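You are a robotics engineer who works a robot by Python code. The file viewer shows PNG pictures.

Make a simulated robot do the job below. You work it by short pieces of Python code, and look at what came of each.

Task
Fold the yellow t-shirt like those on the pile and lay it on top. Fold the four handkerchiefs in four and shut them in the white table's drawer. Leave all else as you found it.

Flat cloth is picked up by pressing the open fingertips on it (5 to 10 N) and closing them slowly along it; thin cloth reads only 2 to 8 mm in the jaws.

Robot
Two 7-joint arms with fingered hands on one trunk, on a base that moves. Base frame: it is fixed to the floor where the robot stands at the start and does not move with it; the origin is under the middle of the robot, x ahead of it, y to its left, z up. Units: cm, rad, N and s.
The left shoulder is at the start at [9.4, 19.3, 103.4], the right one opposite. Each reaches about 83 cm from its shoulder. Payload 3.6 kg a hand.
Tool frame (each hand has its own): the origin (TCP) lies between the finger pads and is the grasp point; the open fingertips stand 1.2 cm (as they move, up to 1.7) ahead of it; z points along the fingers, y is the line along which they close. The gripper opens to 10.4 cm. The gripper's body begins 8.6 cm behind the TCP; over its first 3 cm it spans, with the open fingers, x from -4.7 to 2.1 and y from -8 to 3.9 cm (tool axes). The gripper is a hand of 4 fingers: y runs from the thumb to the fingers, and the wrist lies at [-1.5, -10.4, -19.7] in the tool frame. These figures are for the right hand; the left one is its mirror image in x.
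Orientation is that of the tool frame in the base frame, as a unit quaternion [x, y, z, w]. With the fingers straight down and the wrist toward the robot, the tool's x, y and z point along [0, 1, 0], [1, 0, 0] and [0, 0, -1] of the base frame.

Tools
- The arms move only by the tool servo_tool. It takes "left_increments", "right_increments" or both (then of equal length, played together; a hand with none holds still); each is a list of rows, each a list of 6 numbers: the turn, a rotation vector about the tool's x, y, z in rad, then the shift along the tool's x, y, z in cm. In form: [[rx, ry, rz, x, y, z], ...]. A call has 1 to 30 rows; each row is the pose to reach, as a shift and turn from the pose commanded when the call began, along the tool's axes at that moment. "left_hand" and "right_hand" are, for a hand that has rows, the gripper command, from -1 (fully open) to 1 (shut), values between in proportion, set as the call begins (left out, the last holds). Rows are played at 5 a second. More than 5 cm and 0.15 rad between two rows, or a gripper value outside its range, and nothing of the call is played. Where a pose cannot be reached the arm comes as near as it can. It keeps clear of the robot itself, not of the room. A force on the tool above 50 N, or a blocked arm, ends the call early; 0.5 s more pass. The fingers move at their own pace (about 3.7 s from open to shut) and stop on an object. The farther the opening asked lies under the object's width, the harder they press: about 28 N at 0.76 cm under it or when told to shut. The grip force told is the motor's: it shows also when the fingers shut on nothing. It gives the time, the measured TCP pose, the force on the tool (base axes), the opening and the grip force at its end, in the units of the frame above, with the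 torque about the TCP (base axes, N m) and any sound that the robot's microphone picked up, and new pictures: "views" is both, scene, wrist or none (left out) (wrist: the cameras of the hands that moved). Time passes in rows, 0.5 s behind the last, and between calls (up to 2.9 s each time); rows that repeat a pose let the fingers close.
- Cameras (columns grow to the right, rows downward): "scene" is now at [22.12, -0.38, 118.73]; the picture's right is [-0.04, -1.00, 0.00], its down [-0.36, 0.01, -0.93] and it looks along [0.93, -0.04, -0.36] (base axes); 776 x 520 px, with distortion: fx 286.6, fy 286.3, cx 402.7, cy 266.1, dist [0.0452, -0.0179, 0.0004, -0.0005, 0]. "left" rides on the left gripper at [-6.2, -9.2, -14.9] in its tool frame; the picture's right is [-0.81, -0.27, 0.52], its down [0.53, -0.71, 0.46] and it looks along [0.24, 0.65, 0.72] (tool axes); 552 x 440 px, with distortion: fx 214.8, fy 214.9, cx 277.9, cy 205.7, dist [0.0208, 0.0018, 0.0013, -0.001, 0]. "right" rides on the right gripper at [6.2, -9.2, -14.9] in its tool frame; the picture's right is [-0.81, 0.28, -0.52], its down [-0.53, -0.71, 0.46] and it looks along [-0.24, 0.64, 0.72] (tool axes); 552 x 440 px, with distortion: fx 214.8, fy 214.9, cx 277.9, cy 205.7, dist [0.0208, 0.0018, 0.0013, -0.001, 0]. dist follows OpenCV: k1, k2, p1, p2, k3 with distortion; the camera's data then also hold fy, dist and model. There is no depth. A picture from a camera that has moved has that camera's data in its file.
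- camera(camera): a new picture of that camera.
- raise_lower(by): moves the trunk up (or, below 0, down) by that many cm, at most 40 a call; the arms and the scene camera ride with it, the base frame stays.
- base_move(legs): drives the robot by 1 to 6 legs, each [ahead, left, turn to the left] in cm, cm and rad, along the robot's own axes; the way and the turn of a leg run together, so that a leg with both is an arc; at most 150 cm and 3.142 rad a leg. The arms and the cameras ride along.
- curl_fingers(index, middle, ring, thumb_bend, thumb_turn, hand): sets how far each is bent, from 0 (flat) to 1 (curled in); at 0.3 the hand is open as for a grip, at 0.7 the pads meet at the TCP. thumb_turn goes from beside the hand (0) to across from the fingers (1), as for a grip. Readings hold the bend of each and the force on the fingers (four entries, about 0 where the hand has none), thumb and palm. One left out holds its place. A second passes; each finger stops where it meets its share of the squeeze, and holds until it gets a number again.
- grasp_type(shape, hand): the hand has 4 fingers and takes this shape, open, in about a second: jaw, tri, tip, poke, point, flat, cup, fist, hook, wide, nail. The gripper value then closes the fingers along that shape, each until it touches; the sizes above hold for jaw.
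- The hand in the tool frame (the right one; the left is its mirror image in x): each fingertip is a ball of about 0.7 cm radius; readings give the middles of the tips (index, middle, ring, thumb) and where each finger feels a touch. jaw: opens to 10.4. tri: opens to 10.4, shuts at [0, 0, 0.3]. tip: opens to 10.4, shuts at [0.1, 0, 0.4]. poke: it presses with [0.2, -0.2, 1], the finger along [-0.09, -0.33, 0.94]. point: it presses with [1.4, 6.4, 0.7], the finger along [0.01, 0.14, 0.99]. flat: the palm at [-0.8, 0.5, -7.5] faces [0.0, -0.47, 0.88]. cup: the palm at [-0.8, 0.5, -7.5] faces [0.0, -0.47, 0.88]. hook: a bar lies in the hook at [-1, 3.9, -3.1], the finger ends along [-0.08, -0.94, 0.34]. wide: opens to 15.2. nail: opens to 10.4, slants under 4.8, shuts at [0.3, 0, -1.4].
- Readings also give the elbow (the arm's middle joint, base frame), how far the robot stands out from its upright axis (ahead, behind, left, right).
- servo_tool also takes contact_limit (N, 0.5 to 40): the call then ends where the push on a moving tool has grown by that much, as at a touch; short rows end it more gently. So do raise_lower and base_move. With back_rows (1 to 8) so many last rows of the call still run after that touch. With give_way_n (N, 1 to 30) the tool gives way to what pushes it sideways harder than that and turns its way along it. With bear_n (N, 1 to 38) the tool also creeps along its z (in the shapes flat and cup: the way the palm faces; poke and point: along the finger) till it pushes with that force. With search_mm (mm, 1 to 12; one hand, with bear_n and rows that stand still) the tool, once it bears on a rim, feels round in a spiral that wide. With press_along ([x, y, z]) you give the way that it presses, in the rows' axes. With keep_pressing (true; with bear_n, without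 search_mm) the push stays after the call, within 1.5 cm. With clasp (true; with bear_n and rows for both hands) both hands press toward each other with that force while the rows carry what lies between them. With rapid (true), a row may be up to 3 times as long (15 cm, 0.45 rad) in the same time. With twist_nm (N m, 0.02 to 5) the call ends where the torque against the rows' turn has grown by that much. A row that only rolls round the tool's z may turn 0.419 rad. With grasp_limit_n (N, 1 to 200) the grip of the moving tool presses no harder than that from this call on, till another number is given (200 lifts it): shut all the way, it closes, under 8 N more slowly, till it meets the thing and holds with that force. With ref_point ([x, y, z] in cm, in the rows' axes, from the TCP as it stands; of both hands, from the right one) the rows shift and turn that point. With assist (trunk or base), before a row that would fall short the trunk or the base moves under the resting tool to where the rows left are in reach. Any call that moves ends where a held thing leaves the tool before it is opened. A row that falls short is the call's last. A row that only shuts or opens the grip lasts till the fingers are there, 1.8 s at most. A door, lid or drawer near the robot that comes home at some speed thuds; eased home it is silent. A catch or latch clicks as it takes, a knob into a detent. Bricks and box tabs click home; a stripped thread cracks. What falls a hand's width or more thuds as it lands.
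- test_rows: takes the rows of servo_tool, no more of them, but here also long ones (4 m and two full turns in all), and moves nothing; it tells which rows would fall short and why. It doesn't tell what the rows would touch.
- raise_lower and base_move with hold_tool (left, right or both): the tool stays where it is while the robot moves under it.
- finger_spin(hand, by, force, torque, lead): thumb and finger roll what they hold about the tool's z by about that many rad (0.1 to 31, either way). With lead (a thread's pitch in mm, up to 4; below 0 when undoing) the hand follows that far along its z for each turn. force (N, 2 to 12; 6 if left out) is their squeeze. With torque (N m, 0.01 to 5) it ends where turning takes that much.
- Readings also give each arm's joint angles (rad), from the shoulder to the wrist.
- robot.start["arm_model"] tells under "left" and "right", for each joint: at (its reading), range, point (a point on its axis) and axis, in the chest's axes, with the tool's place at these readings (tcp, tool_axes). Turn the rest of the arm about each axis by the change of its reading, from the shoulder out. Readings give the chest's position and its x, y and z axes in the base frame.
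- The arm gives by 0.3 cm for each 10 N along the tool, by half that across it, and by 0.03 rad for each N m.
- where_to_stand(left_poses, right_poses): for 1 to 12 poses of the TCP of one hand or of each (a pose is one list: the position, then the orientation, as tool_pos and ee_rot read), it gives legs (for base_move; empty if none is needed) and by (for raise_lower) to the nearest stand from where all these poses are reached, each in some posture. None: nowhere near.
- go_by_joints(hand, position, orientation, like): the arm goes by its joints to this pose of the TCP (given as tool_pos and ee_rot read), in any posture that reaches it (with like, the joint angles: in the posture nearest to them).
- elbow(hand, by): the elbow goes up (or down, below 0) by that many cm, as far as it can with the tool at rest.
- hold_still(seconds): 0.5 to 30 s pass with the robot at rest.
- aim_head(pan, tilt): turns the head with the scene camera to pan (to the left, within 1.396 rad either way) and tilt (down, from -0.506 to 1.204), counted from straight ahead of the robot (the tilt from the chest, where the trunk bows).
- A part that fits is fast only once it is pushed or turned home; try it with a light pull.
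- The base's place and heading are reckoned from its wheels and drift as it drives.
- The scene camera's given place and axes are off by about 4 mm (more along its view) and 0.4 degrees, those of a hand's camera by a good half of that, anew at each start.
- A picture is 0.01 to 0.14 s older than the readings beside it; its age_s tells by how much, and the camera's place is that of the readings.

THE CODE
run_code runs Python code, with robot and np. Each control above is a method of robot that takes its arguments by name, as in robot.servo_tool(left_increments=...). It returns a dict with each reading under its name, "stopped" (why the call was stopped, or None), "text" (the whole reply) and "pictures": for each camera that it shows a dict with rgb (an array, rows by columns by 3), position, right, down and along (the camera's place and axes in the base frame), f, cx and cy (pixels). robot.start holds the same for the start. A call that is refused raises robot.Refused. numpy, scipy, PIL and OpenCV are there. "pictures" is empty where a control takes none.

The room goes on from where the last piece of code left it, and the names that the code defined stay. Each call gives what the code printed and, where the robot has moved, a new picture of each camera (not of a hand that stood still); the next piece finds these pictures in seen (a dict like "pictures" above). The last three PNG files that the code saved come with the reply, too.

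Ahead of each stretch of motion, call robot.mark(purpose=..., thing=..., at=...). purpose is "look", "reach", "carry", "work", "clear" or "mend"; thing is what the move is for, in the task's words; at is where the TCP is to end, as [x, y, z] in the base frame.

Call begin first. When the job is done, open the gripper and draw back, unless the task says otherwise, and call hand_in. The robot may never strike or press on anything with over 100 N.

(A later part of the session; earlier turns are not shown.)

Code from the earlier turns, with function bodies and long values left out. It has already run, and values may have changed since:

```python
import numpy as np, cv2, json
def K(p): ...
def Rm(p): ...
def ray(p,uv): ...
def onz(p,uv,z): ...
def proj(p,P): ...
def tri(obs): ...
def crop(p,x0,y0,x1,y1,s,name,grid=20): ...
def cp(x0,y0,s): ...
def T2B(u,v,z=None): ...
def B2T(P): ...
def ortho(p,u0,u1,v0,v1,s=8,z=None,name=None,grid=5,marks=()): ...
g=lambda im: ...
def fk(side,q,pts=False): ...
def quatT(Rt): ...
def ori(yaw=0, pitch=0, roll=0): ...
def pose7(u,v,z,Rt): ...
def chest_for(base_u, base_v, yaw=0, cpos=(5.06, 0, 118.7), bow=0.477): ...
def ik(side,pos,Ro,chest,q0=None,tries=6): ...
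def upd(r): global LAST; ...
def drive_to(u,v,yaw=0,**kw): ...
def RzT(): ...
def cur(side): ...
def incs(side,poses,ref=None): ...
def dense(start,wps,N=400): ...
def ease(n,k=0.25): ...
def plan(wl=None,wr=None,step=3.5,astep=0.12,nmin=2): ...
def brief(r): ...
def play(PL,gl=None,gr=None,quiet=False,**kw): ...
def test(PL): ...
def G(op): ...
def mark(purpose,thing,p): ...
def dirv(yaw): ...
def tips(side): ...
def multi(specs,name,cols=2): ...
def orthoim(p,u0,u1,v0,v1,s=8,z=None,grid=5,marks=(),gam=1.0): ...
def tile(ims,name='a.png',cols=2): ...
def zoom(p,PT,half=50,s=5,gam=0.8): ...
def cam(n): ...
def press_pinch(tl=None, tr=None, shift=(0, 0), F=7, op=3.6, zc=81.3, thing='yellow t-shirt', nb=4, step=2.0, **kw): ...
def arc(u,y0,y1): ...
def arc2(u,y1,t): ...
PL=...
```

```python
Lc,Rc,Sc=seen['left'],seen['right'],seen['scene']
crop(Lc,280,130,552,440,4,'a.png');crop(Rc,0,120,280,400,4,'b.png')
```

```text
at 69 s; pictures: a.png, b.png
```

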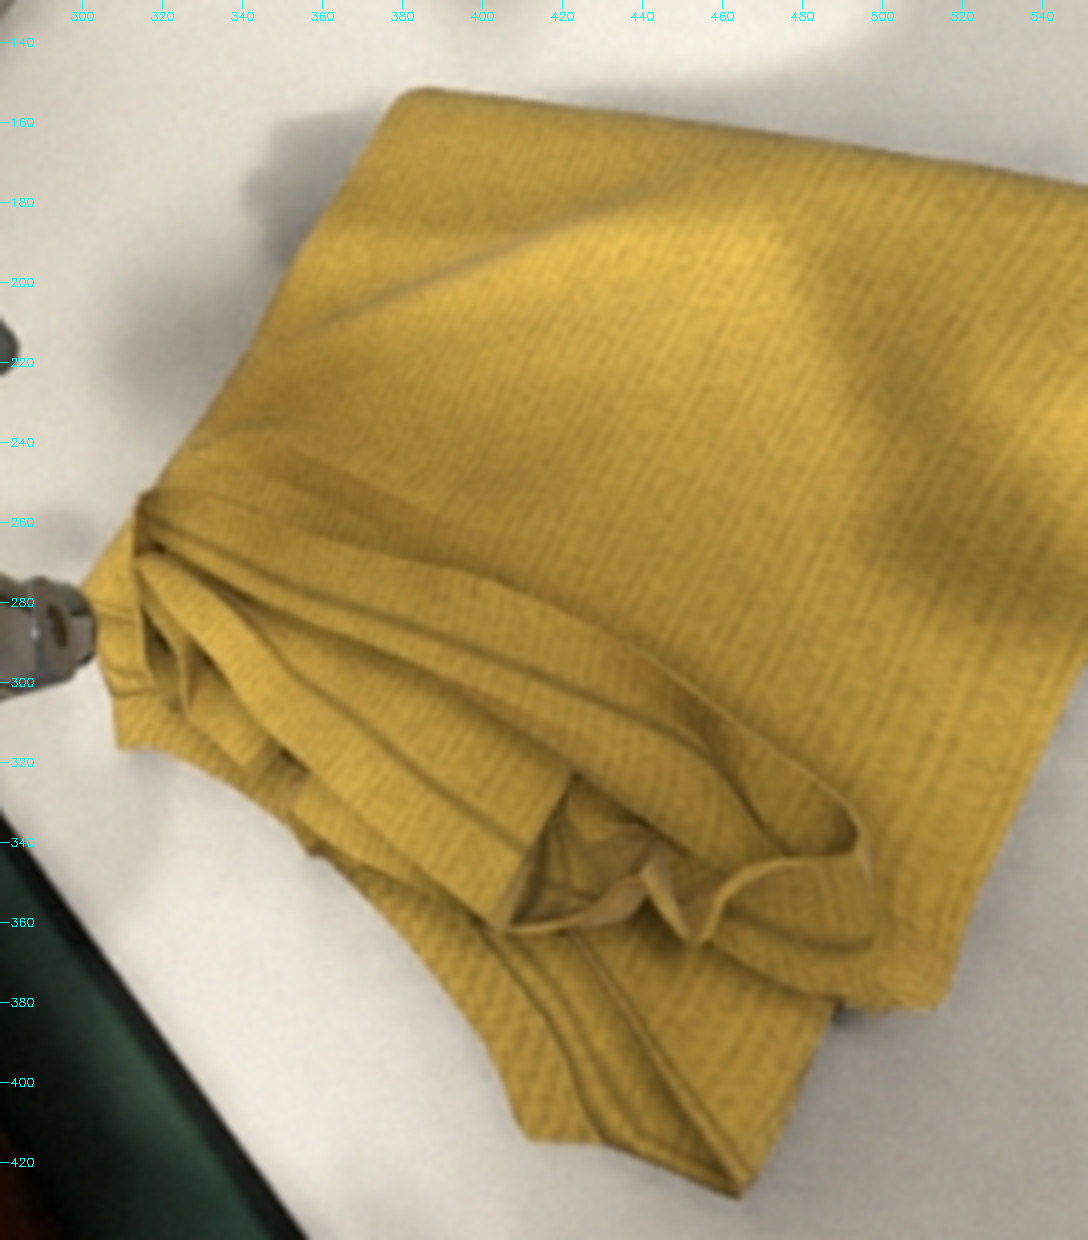

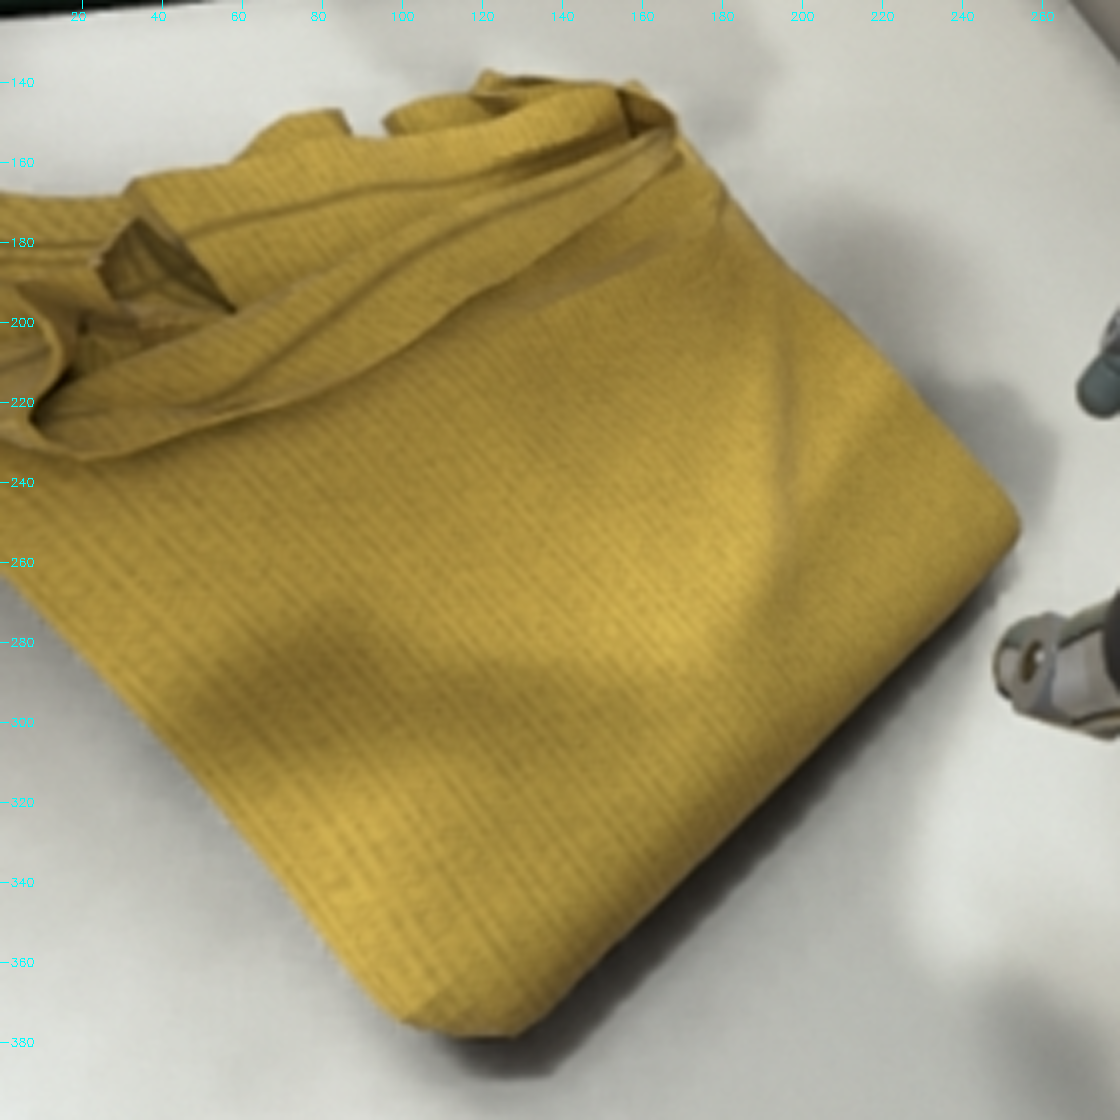

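```python
def t3(obs):
    X,e=tri(obs);return B2T(X),e
print(t3([(Lc,(423,322)),(Rc,(58,197))]),t3([(Lc,(405,360)),(Rc,(32,166))]),t3([(Lc,(493,337)),(Rc,(10,229))]),t3([(Lc,(384,152)),(Rc,(253,252))]),t3([(Lc,(315,254)),(Rc,(167,148))]))
from scipy.ndimage import uniform_filter
def sweep(pics,u0,u1,v0,v1,zs,s=6,win=13):
    sc=[]
    for z in zs:
        ims=[cv2.cvtColor(ortho(p,u0,u1,v0,v1,s,z),cv2.COLOR_RGB2GRAY).astype(np.float32) for p in pics]
        val=[(i>0) for i in ims]
        ims=[cv2.GaussianBlur(i,(0,0),.8) for i in ims]
        nrm=[]
        for i in ims:
            m=uniform_filter(i,win);nrm.append((i,m,np.sqrt(np.maximum(uniform_filter(i*i,win)-m*m,0))+1.0))
        tot=0;cnt=0
        for a_ in range(len(ims)):
            for b_ in range(a_):
                (i,m,sd),(j,m2,sd2)=nrm[a_],nrm[b_];w=val[a_]&val[b_]
                tot=tot+w*(uniform_filter(i*j,win)-m*m2)/(sd*sd2);cnt=cnt+w
        sc.append(tot/np.maximum(cnt,1))
    sc=np.array(sc);return np.array(zs)[sc.argmax(0)],sc.max(0)
Hh,Q=sweep([Lc,Rc,Sc],18,42,74,104,np.arange(79.5,85,.2),8,21)
print('v',np.arange(102,76,-2))
for u in range(38,19,-2): print(u,Hh[int((42-u)*8),[int((104-v)*8) for v in range(102,76,-2)]].round(1))
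```

```text
(array([26.12, 93.74, 82.82]), [0.14, 0.14]) (array([25.83, 96.91, 83.21]), [0.04, 0.04]) (array([22.89, 91.81, 83.78]), [0.09, 0.09]) (array([38.27, 79.46, 82.3 ]), [0.17, 0.17]) (array([36.18, 94.82, 84.63]), [0.19, 0.19])
v [102 100  98  96  94  92  90  88  86  84  82  80  78]
38 [79.5 84.3 82.5 82.5 81.5 81.3 81.7 84.9 84.9 84.9 84.7 81.9 80.3]
36 [79.5 80.1 83.3 84.1 84.5 84.3 84.1 83.1 83.3 82.9 82.3 81.7 80.7]
34 [79.5 80.9 83.1 83.3 83.5 83.5 83.5 84.3 84.1 82.9 83.3 81.9 80.9]
32 [79.7 80.9 82.9 83.1 83.5 83.7 84.1 84.3 84.7 84.1 83.7 79.5 80.9]
30 [84.9 81.3 82.7 82.7 82.3 83.9 84.1 83.7 84.9 84.5 84.3 80.5 80.9]
28 [84.9 80.7 81.5 82.9 83.5 83.9 83.5 83.9 83.9 82.9 82.9 83.1 81.1]
26 [84.9 79.7 81.7 82.1 83.1 83.1 83.1 82.5 82.3 82.5 82.3 83.1 81.1]
24 [80.7 79.5 82.7 84.3 82.9 81.5 83.1 81.9 81.9 79.9 83.7 82.3 79.5]
22 [79.5 79.5 84.5 82.7 83.5 82.3 82.1 82.3 83.7 84.1 84.9 79.5 79.5]
20 [79.5 79.5 79.5 82.3 84.3 81.9 79.5 80.1 82.7 79.5 79.7 79.5 83.1]
at 69 s; pictures: none, as the robot has not moved
```

```python
mark("work","yellow t-shirt",(23.5,97,83.8))
PL=plan([((29,90,89),ori(-1.0)),((23.6,87.5,86),ori(-1.35)),((23.5,89,84.0),None),((23.5,93,83.7),None),((23.5,97,83.6),None),((24,98.3,85.5),None),((29,97.5,89.5),ori(-.9)),((35,96,90),ori(-.45))],
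        [((35.5,76,90.5),ori(.45)),((35.5,76,90),ori(.45))],step=2.0)
test(PL);r=play(PL,G(1.2))
Lc,Rc,Sc=cam('left'),cam('right'),cam('scene')
tile([orthoim(Sc,12,47,68,108,14,z=82.5),orthoim(Rc,12,47,68,108,14,z=82.5),orthoim(Lc,12,47,68,108,14,z=82.5),zoom(Sc,(28,88,82),70,4)])
```

```text
TEST 36 rows: every row is in reach
left fingertips at the last pose, as now bent (base frame): [[108.9, 91.9, 89.6], [109.2, 93.6, 89.6], [109.6, 95.2, 90.0], [102.7, 94.0, 89.7]]
right fingertips at the last pose, as now bent (base frame): [[112.9, 76.4, 89.6], [114.0, 75.0, 89.6], [115.0, 73.8, 89.9], [108.2, 71.8, 89.6]]
t 76.6 stopped: None 
  l [35.05 95.87 90.05] yaw -0.45 z [-0. -0. -1.] F [-0.2, 0.2, -0.1] open 1.17 grip 0.1 ff [0.0, 0.0, 0.0, 0.0, 0.0, 0.0] elb [  3. 117. 101.]
  r [35.58 75.97 89.98] yaw 0.45 z [ 0.01  0.   -1.  ] F [-0.1, -0.1, 0.0] open 4.95 grip 0.0 ff [0.0, 0.0, 0.0, 0.0, 0.0, 0.0] elb [ 17.  43. 107.]
  > left joints allow a turn about the tool's z of: [3.142, -1.222]
  > right joints allow a turn about the tool's z of: [2.618, -2.618]
at 77 s; pictures: scene, right, left, a.png
```

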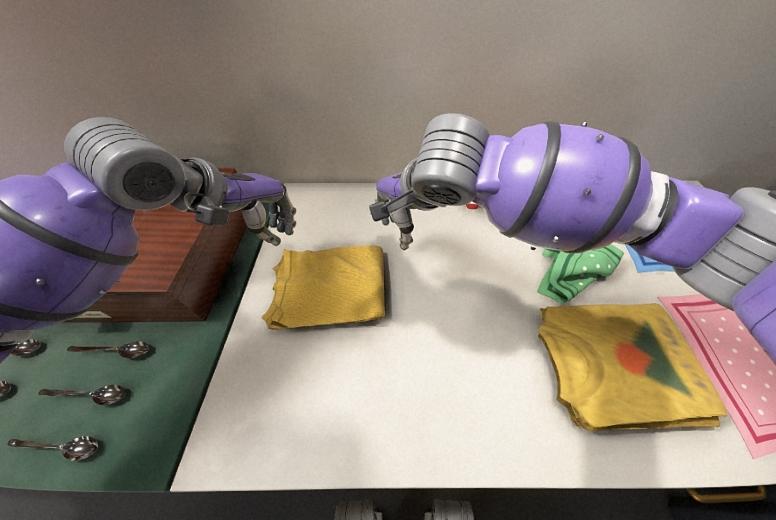

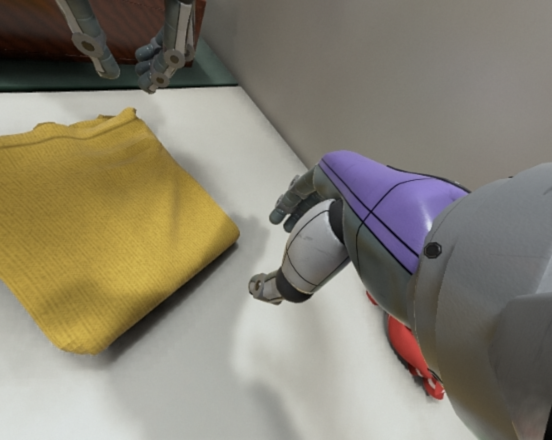

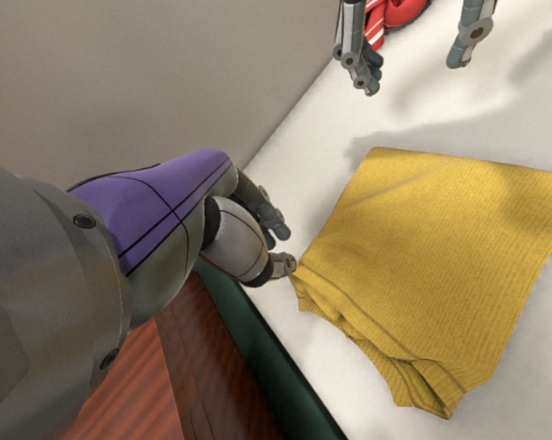

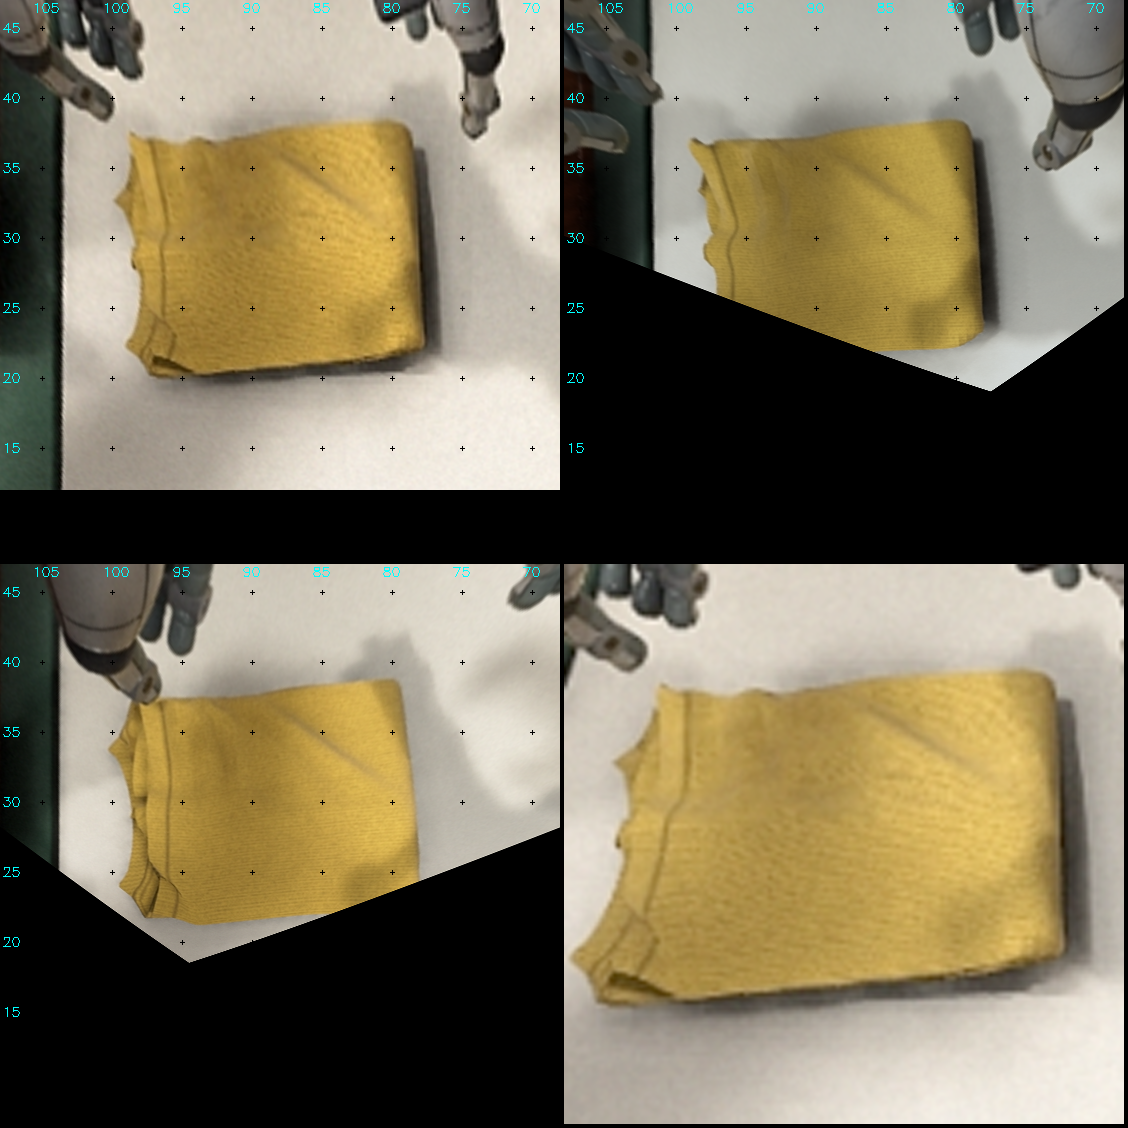

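```python
yl,yr=-0.3,0.3
mark("reach","yellow t-shirt",(36.6,82,82))
PL=plan([((36.6,94.5,87.5),ori(yl)),((36.6,94.3,86),None)],[((36.6,81,88),ori(yr)),((36.6,82,86),None)],step=1.2,nmin=6);test(PL)
r=play(PL,G(4.1),G(4.1));print(tips('left'),tips('right'))
r=press_pinch((36.6,94.3,yl),(36.6,82,yr),shift=(-2.0,-2.0),F=8,op=4.1,zc=81.9,nb=6,step=1.2)
Lc,Rc,Sc=cam('left'),cam('right'),cam('scene')
tile([zoom(Lc,cur('left')[0],100,3),zoom(Rc,cur('right')[0],100,3),zoom(Sc,(28,88,82),70,4)])
```

```text
TEST 9 rows: every row is in reach
left fingertips at the last pose, as now bent (base frame): [[109.0, 91.3, 85.5], [109.2, 93.0, 85.5], [109.3, 94.7, 85.8], [106.4, 92.1, 85.6]]
right fingertips at the last pose, as now bent (base frame): [[113.0, 82.1, 85.6], [113.8, 80.6, 85.6], [114.6, 79.2, 85.9], [107.7, 78.3, 85.7]]
t 78.9 stopped: None 
  l [36.59 94.38 85.9 ] yaw -0.30 z [-0.  0. -1.] F [0.1, 0.0, 0.1] open 4.02 grip 0.2 ff [0.1, 0.0, 0.1, 0.1, 0.0, 0.0] elb [  4. 115.  99.]
  r [36.57 81.98 85.98] yaw 0.30 z [-0. -0. -1.] F [0.0, -0.1, 0.2] open 4.11 grip 0.0 ff [0.0, 0.0, 0.1, 0.0, 0.1, 0.1] elb [ 18.  50. 105.]
  > left joints allow a turn about the tool's z of: [3.316, -1.222]
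  > right joints allow a turn about the tool's z of: [1.745, -2.094]
[[38.95 93.   85.54]
 [39.68 94.49 85.46]
 [39.99 96.24 85.85]
 [33.95 95.22 85.63]] [[38.9  83.37 85.61]
 [39.61 81.68 85.61]
 [40.02 80.24 85.93]
 [33.91 81.12 85.65]]
t 81.4 stopped: None 
  l [36.58 94.26 81.81] yaw -0.30 z [-0.  0. -1.] F [-0.4, -0.1, 7.5] open 4.05 grip 0.0 ff [0.0, 0.0, 0.1, 0.1, 0.1, 0.1] elb [  3. 114.  97.]
  r [36.52 82.07 81.87] yaw 0.30 z [-0. -0. -1.] F [0.0, -0.2, 7.1] open 4.14 grip 0.0 ff [0.1, 0.1, 0.1, 0.1, 0.1, 0.0] elb [ 17.  50. 103.]
  > left joints allow a turn about the tool's z of: [3.142, -1.047]
  > right joints allow a turn about the tool's z of: [1.571, -1.92]
t 84.0 stopped: None 
  l [34.75 94.76 81.94] yaw -0.30 z [ 0. -0. -1.] F [2.0, -1.5, 6.5] open 0.0 grip 28.2 ff [0.0, 0.1, 0.0, 0.1, 0.0, 0.0] elb [  1. 115.  98.]
  r [34.69 81.64 81.94] yaw 0.31 z [ 0.  0. -1.] F [0.0, 3.6, 7.7] open 0.0 grip 27.9 ff [0.0, 0.1, 0.1, 0.0, 0.1, 0.1] elb [ 17.  49. 103.]
  > left joints allow a turn about the tool's z of: [3.316, -1.222]
  > right joints allow a turn about the tool's z of: [1.92, -2.094]
at 85 s; pictures: scene, right, left, a.png
```

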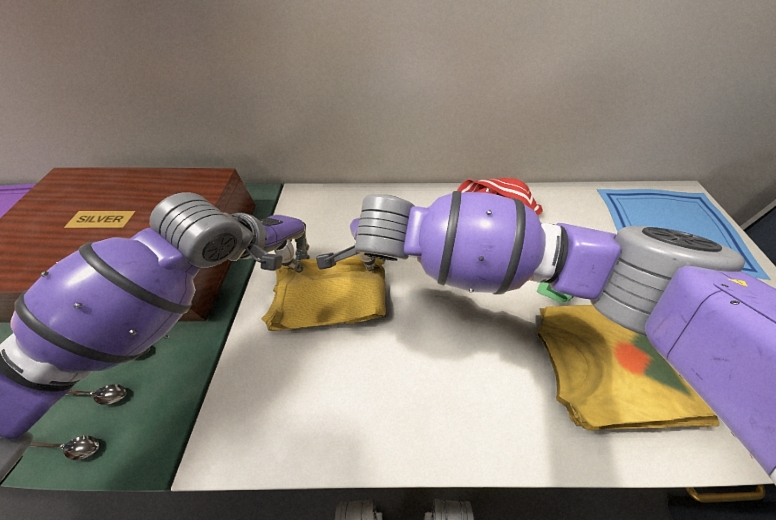

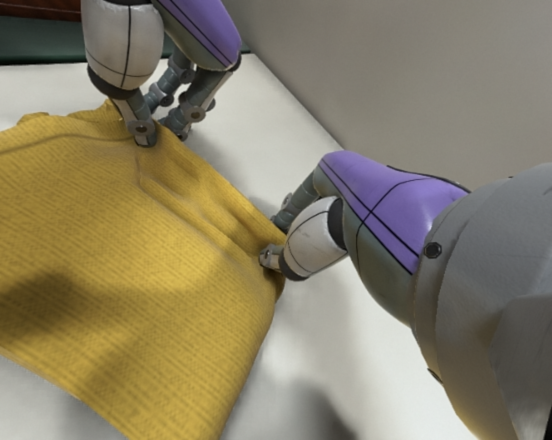

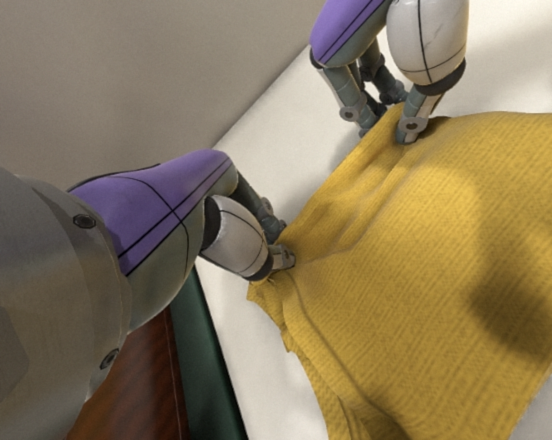

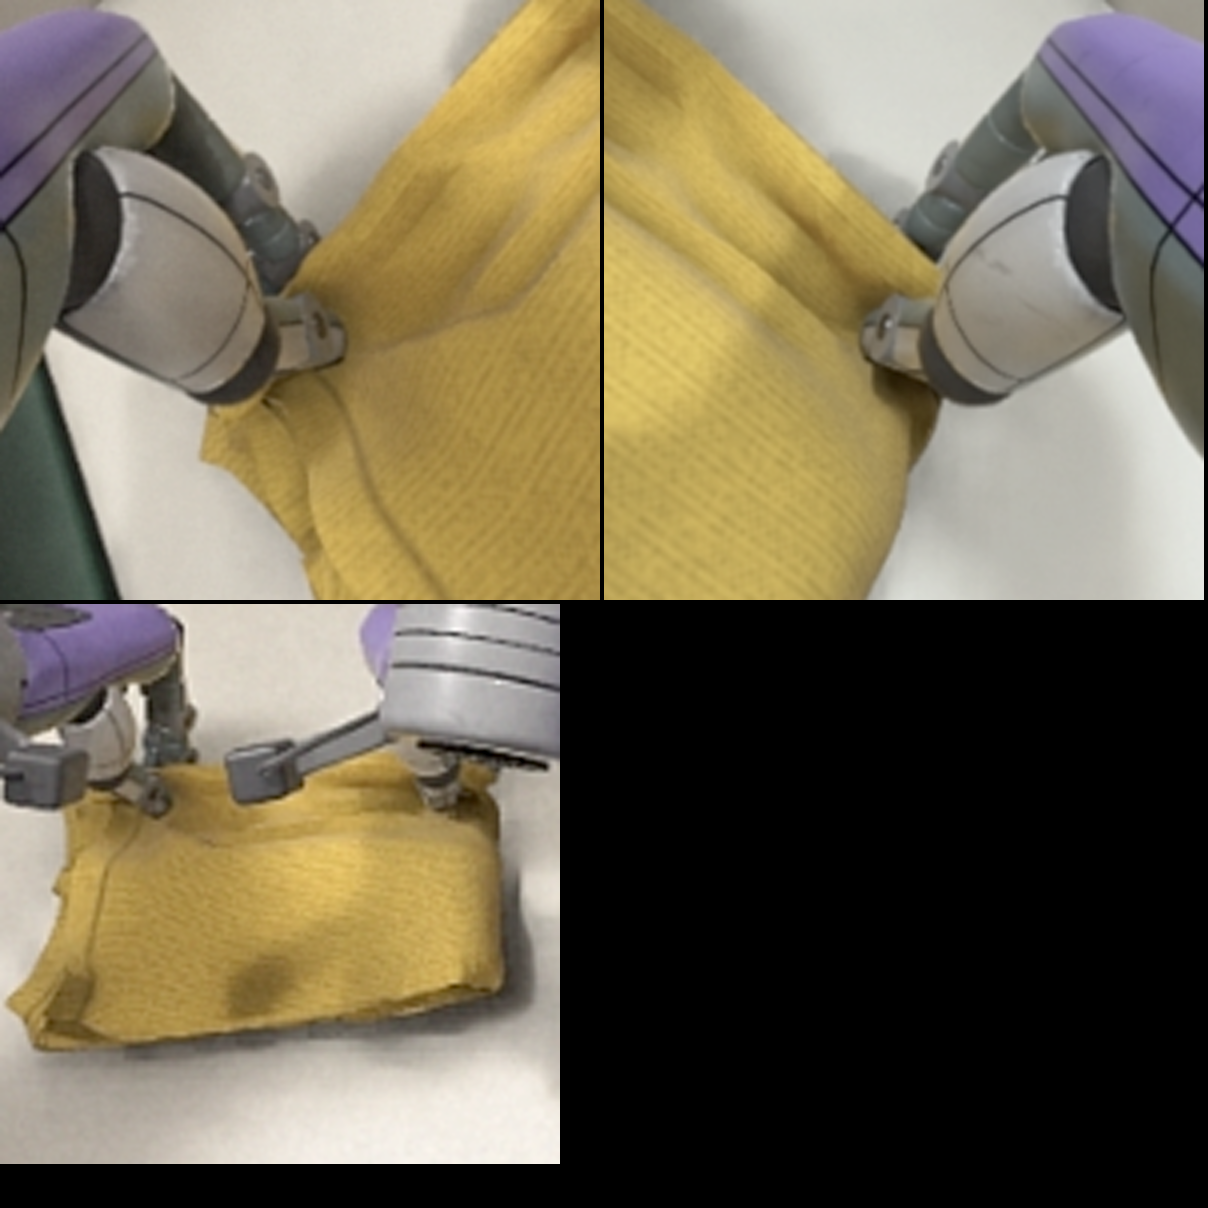

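```python
mark("carry","yellow t-shirt",(31,81.7,90))
PL=plan([((34.5,94.7,84.5),None),((31.5,94.7,90),ori(yl,.1))],[((34.5,81.7,84.5),None),((31.5,81.7,90),ori(yr,.1))],step=1.5);r=play(PL)
Lc,Rc,Sc=cam('left'),cam('right'),cam('scene')
tile([zoom(Lc,cur('left')[0]-[3,0,5],150,2),zoom(Rc,cur('right')[0]-[3,0,5],150,2),zoom(Sc,(28,88,84),90,4)])
```

```text
t 86.6 stopped: None 
  l [31.43 94.78 89.55] yaw -0.30 z [ 0.09  0.   -1.  ] F [0.2, -1.3, -0.3] open 0.0 grip 27.9 ff [0.1, 0.0, 0.0, 0.0, 0.0, 0.0] elb [ -0. 118. 100.]
  r [31.5  81.58 89.66] yaw 0.30 z [ 0.1  0.  -1. ] F [-0.5, 1.3, -0.4] open 0.0 grip 28.4 ff [0.1, 0.0, 0.0, 0.0, 0.0, 0.0] elb [ 18.  48. 105.]
  > left joints allow a turn about the tool's z of: [3.665, -0.873]
  > right joints allow a turn about the tool's z of: [1.92, -3.84]
at 87 s; pictures: scene, right, left, a.png
```

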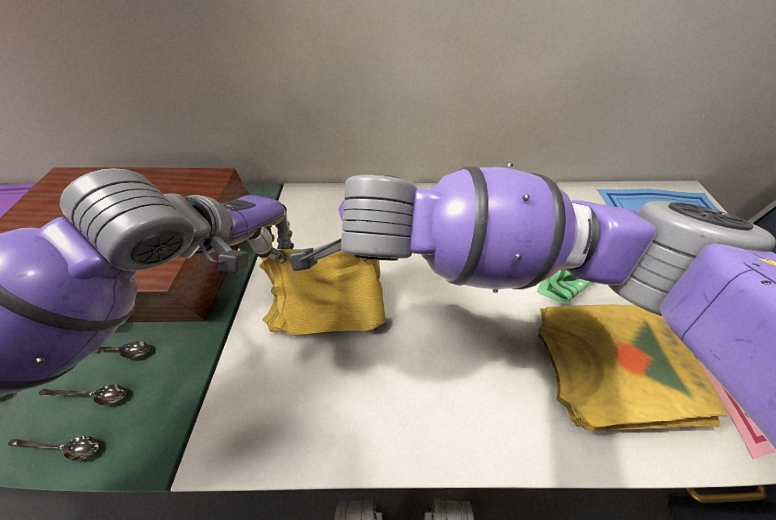

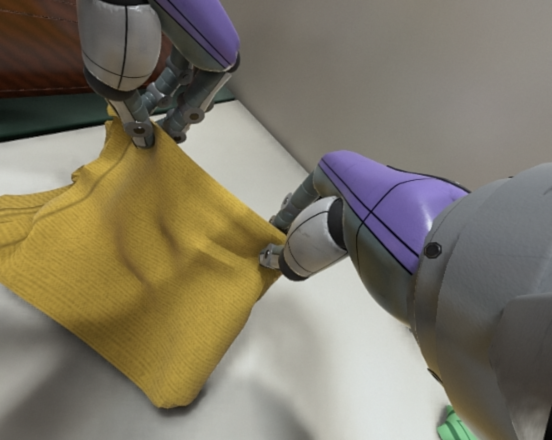

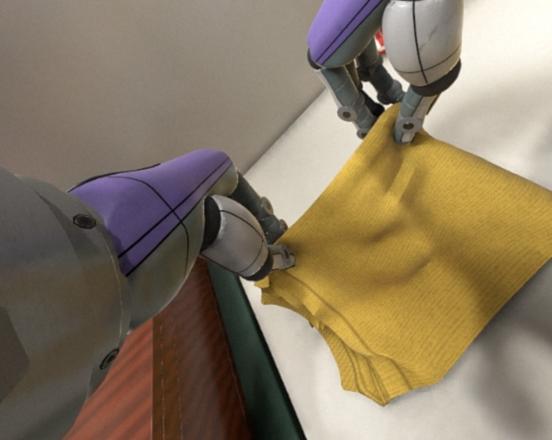

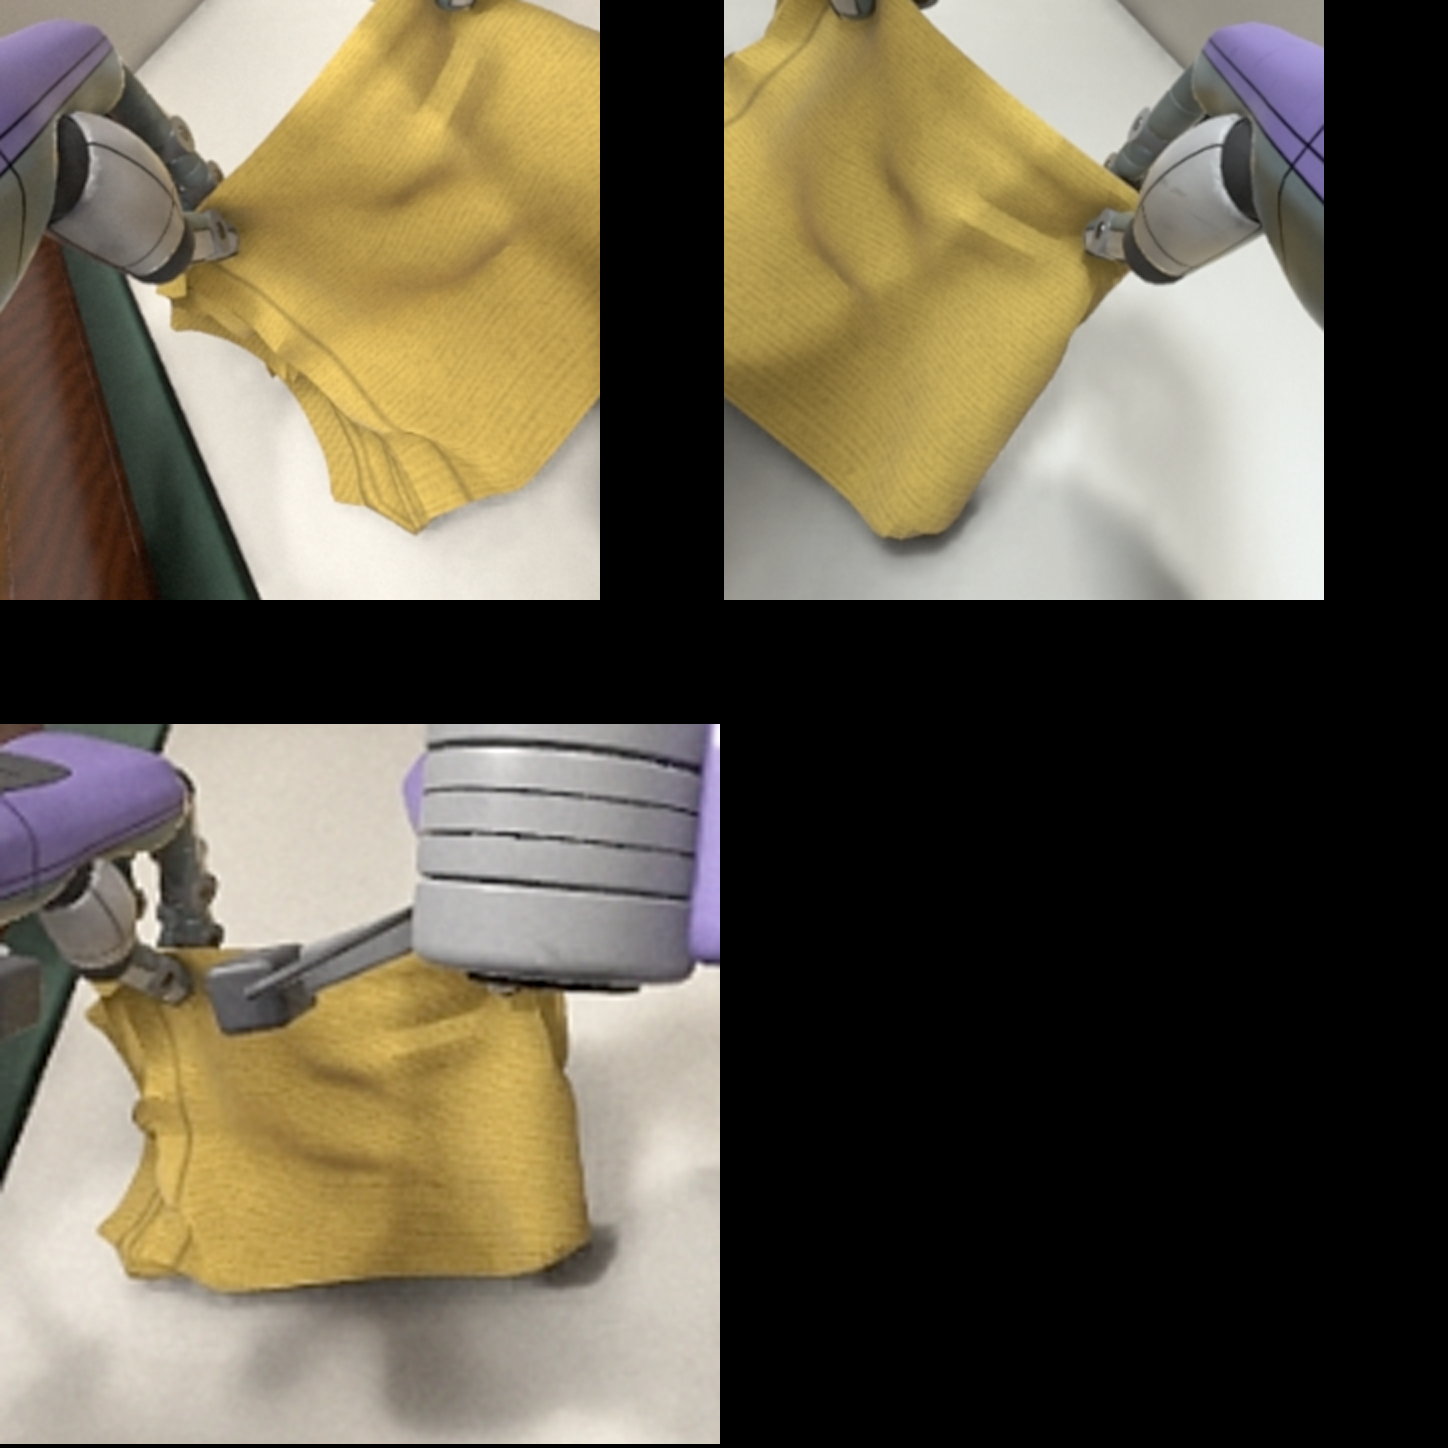

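```python
mark("carry","yellow t-shirt",(19,34.2,102))
PL=plan([((28.5,94.6,94.5),ori(yl,.2)),((28.5,92,99),ori(yl,.3)),((31,86,101.5),ori(yl,.4)),((33,81.4,102),ori(yl,.4))],
        [((28.5,81.8,94.5),ori(yr,.2)),((28.5,79.2,99),ori(yr,.3)),((31,73.2,101.5),ori(yr,.4)),((33,68.6,102),ori(yr,.4))],step=2.2);test(PL);r=play(PL)
Lc,Rc,Sc=cam('left'),cam('right'),cam('scene')
tile([zoom(Lc,cur('left')[0]-[0,6,7],150,2),zoom(Rc,cur('right')[0]-[0,-6,7],150,2),zoom(Sc,(33,75,94),90,4)])
```

```text
TEST 14 rows: left hand would fall short: row 6, 7, 8, 9, 10 (row 6: joint 4 at its end (1 is at the shoulder); short by 0.4 cm and 0.0 rad; another posture of the arm reaches the last pose; with assist the robot looks for a place from which the rows are in reach)
left fingertips at the last pose, as now bent (base frame): [[107.7, 77.8, 101.6], [107.8, 79.4, 101.8], [107.2, 81.3, 102.3], [106.3, 78.5, 101.3]]
right fingertips at the last pose, as now bent (base frame): [[110.5, 67.0, 101.7], [111.1, 65.4, 101.9], [111.4, 63.7, 102.3], [109.4, 65.8, 101.4]]
t 88.5 stopped: None 
  l [28.55 93.23 97.5 ] yaw -0.31 z [ 0.26  0.   -0.97] F [-0.2, -0.4, -0.3] open 0.0 grip 27.8 ff [0.1, 0.0, 0.0, 0.0, 0.0, 0.1] elb [ -1. 120. 102.]
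  r [28.53 80.2  97.89] yaw 0.31 z [ 0.27 -0.01 -0.96] F [-0.2, 0.7, -0.4] open 0.0 grip 28.3 ff [0.0, 0.0, 0.0, 0.0, 0.1, 0.0] elb [ 19.  48. 108.]
  > left hand out of reach, approached as far as the arm can: row 6 (row 6: joint 4 at its end (1 is at the shoulder); short by 0.4 cm and 0.0 rad)
  > left joints allow a turn about the tool's z of: [4.189, 0.0]
  > right joints allow a turn about the tool's z of: [0.349, -4.363]
at 89 s; pictures: scene, right, left, a.png
```

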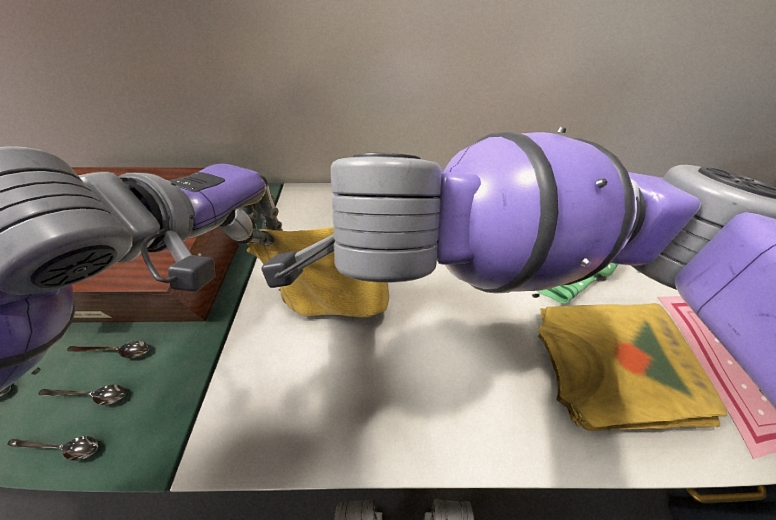

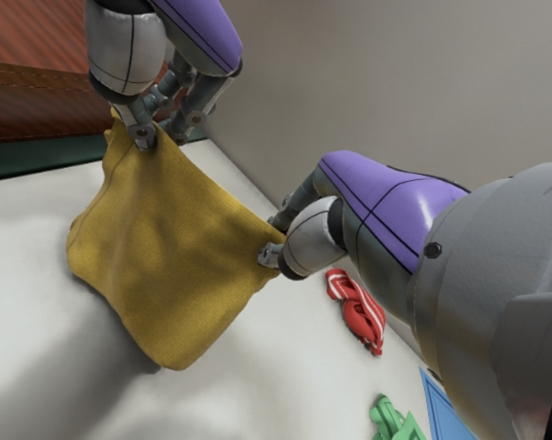

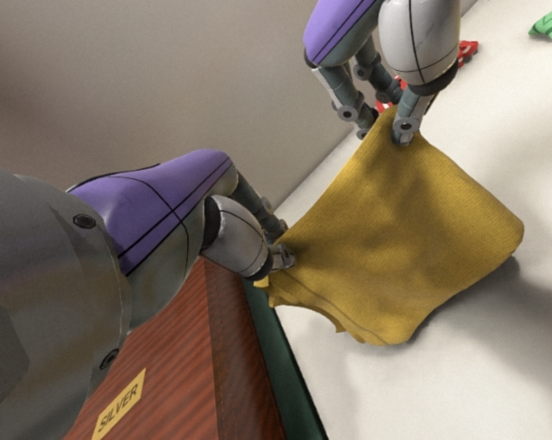

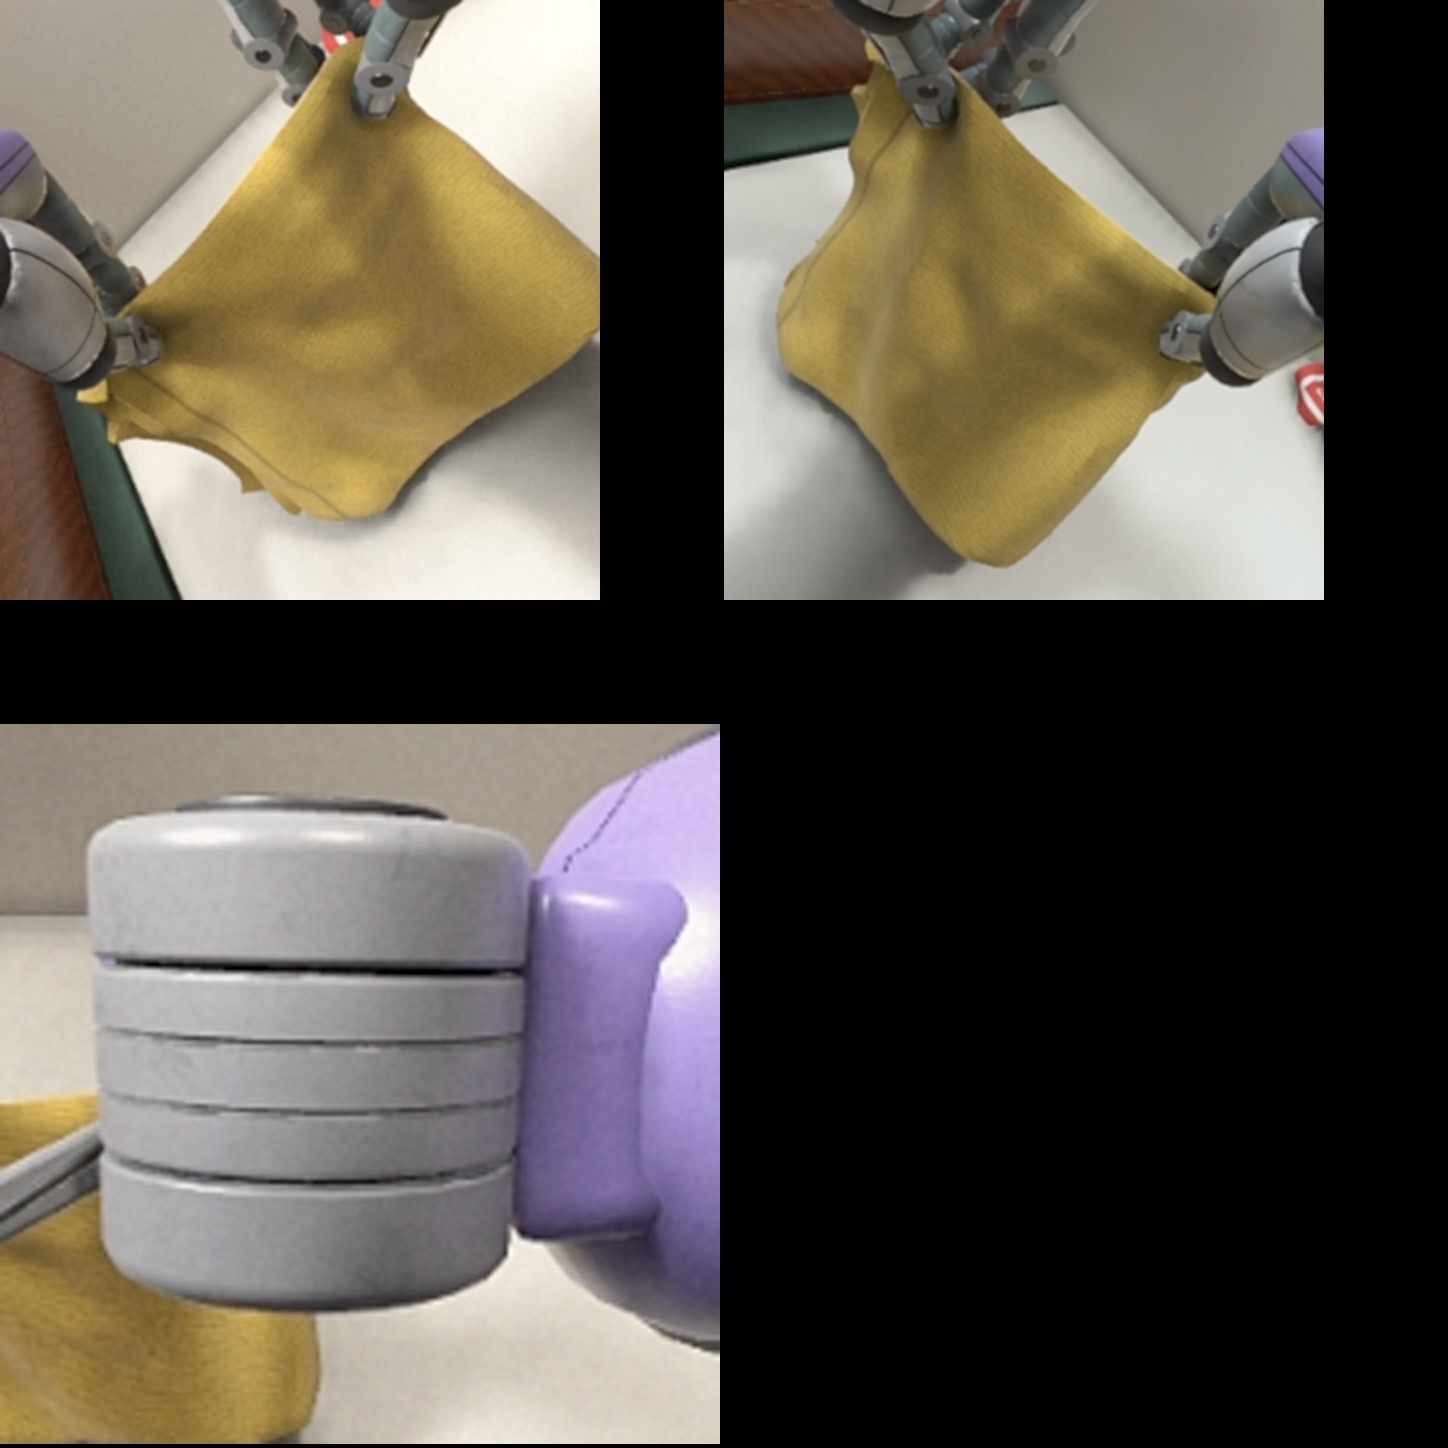

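```python
def ok(PL):
    n=len(next(iter(PL.values())));idx=np.unique(np.linspace(0,n-1,min(n,30)).round().astype(int))
    t=robot.test_rows(**{s+'_increments':incs(s,[PL[s][i] for i in idx]) for s in PL})['text']
    good=t.startswith('every row is in reach')
    if not good: print('TEST FAIL',n,'rows:',t.split('\n')[0])
    return good
def go(wl=None,wr=None,gl=None,gr=None,step=3.5,astep=.12,nmin=2,**kw):
    PL=plan(wl,wr,step=step,astep=astep,nmin=nmin)
    if not ok(PL): raise RuntimeError('not in reach')
    return play(PL,gl,gr,**kw)
mark("carry","yellow t-shirt",(20,34.2,102.5))
r=go([((32,91.5,100.5),ori(yl,.3)),((38,86,102.5),ori(yl,.4)),((42,81.4,102.7),ori(yl,.4))],
     [((32,78.6,100.5),ori(yr,.3)),((38,73.1,102.5),ori(yr,.4)),((42,68.5,102.7),ori(yr,.4))],step=2.2)
r=drive_to(-38,41.0);brief(r)
Lc,Rc,Sc=cam('left'),cam('right'),cam('scene')
tile([zoom(Lc,cur('left')[0]-[0,6,9],150,2),zoom(Rc,cur('right')[0]-[0,-6,9],150,2),zoom(Sc,(20,41,90),90,4),orthoim(Sc,-3,32,22,60,15,z=84)])
```

```text
t 92.1 stopped: None 
  l [ 41.95  81.44 102.72] yaw -0.33 z [ 0.39  0.   -0.92] F [-0.2, -0.2, -0.4] open 0.0 grip 27.9 ff [0.1, 0.0, 0.0, 0.1, 0.0, 0.0] elb [ 13. 106. 100.]
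  r [ 42.03  68.59 102.64] yaw 0.33 z [ 0.39  0.   -0.92] F [-0.4, 0.0, -0.3] open 0.0 grip 27.7 ff [0.0, 0.0, 0.0, 0.1, 0.0, 0.0] elb [ 15.  38. 111.]
  > left joints allow a turn about the tool's z of: [3.665, -1.047]
  > right joints allow a turn about the tool's z of: [2.094, -3.665]
base [-37.95  40.45] 0.008 None
t 95.9 stopped: None 
  l [ 20.33  47.99 102.71] yaw -0.31 z [ 0.39  0.01 -0.92] F [0.0, 0.0, -0.2] open 0.0 grip 27.7 ff [0.0, 0.0, 0.1, 0.1, 0.1, 0.0] elb [ -9.  73. 100.]
  r [ 20.61  35.19 102.63] yaw 0.34 z [ 0.39  0.01 -0.92] F [-0.1, 0.3, -0.4] open 0.0 grip 27.9 ff [0.0, 0.1, 0.0, 0.0, 0.1, 0.1] elb [ -6.   4. 111.]
at 96 s; pictures: scene, right, left, a.png
```

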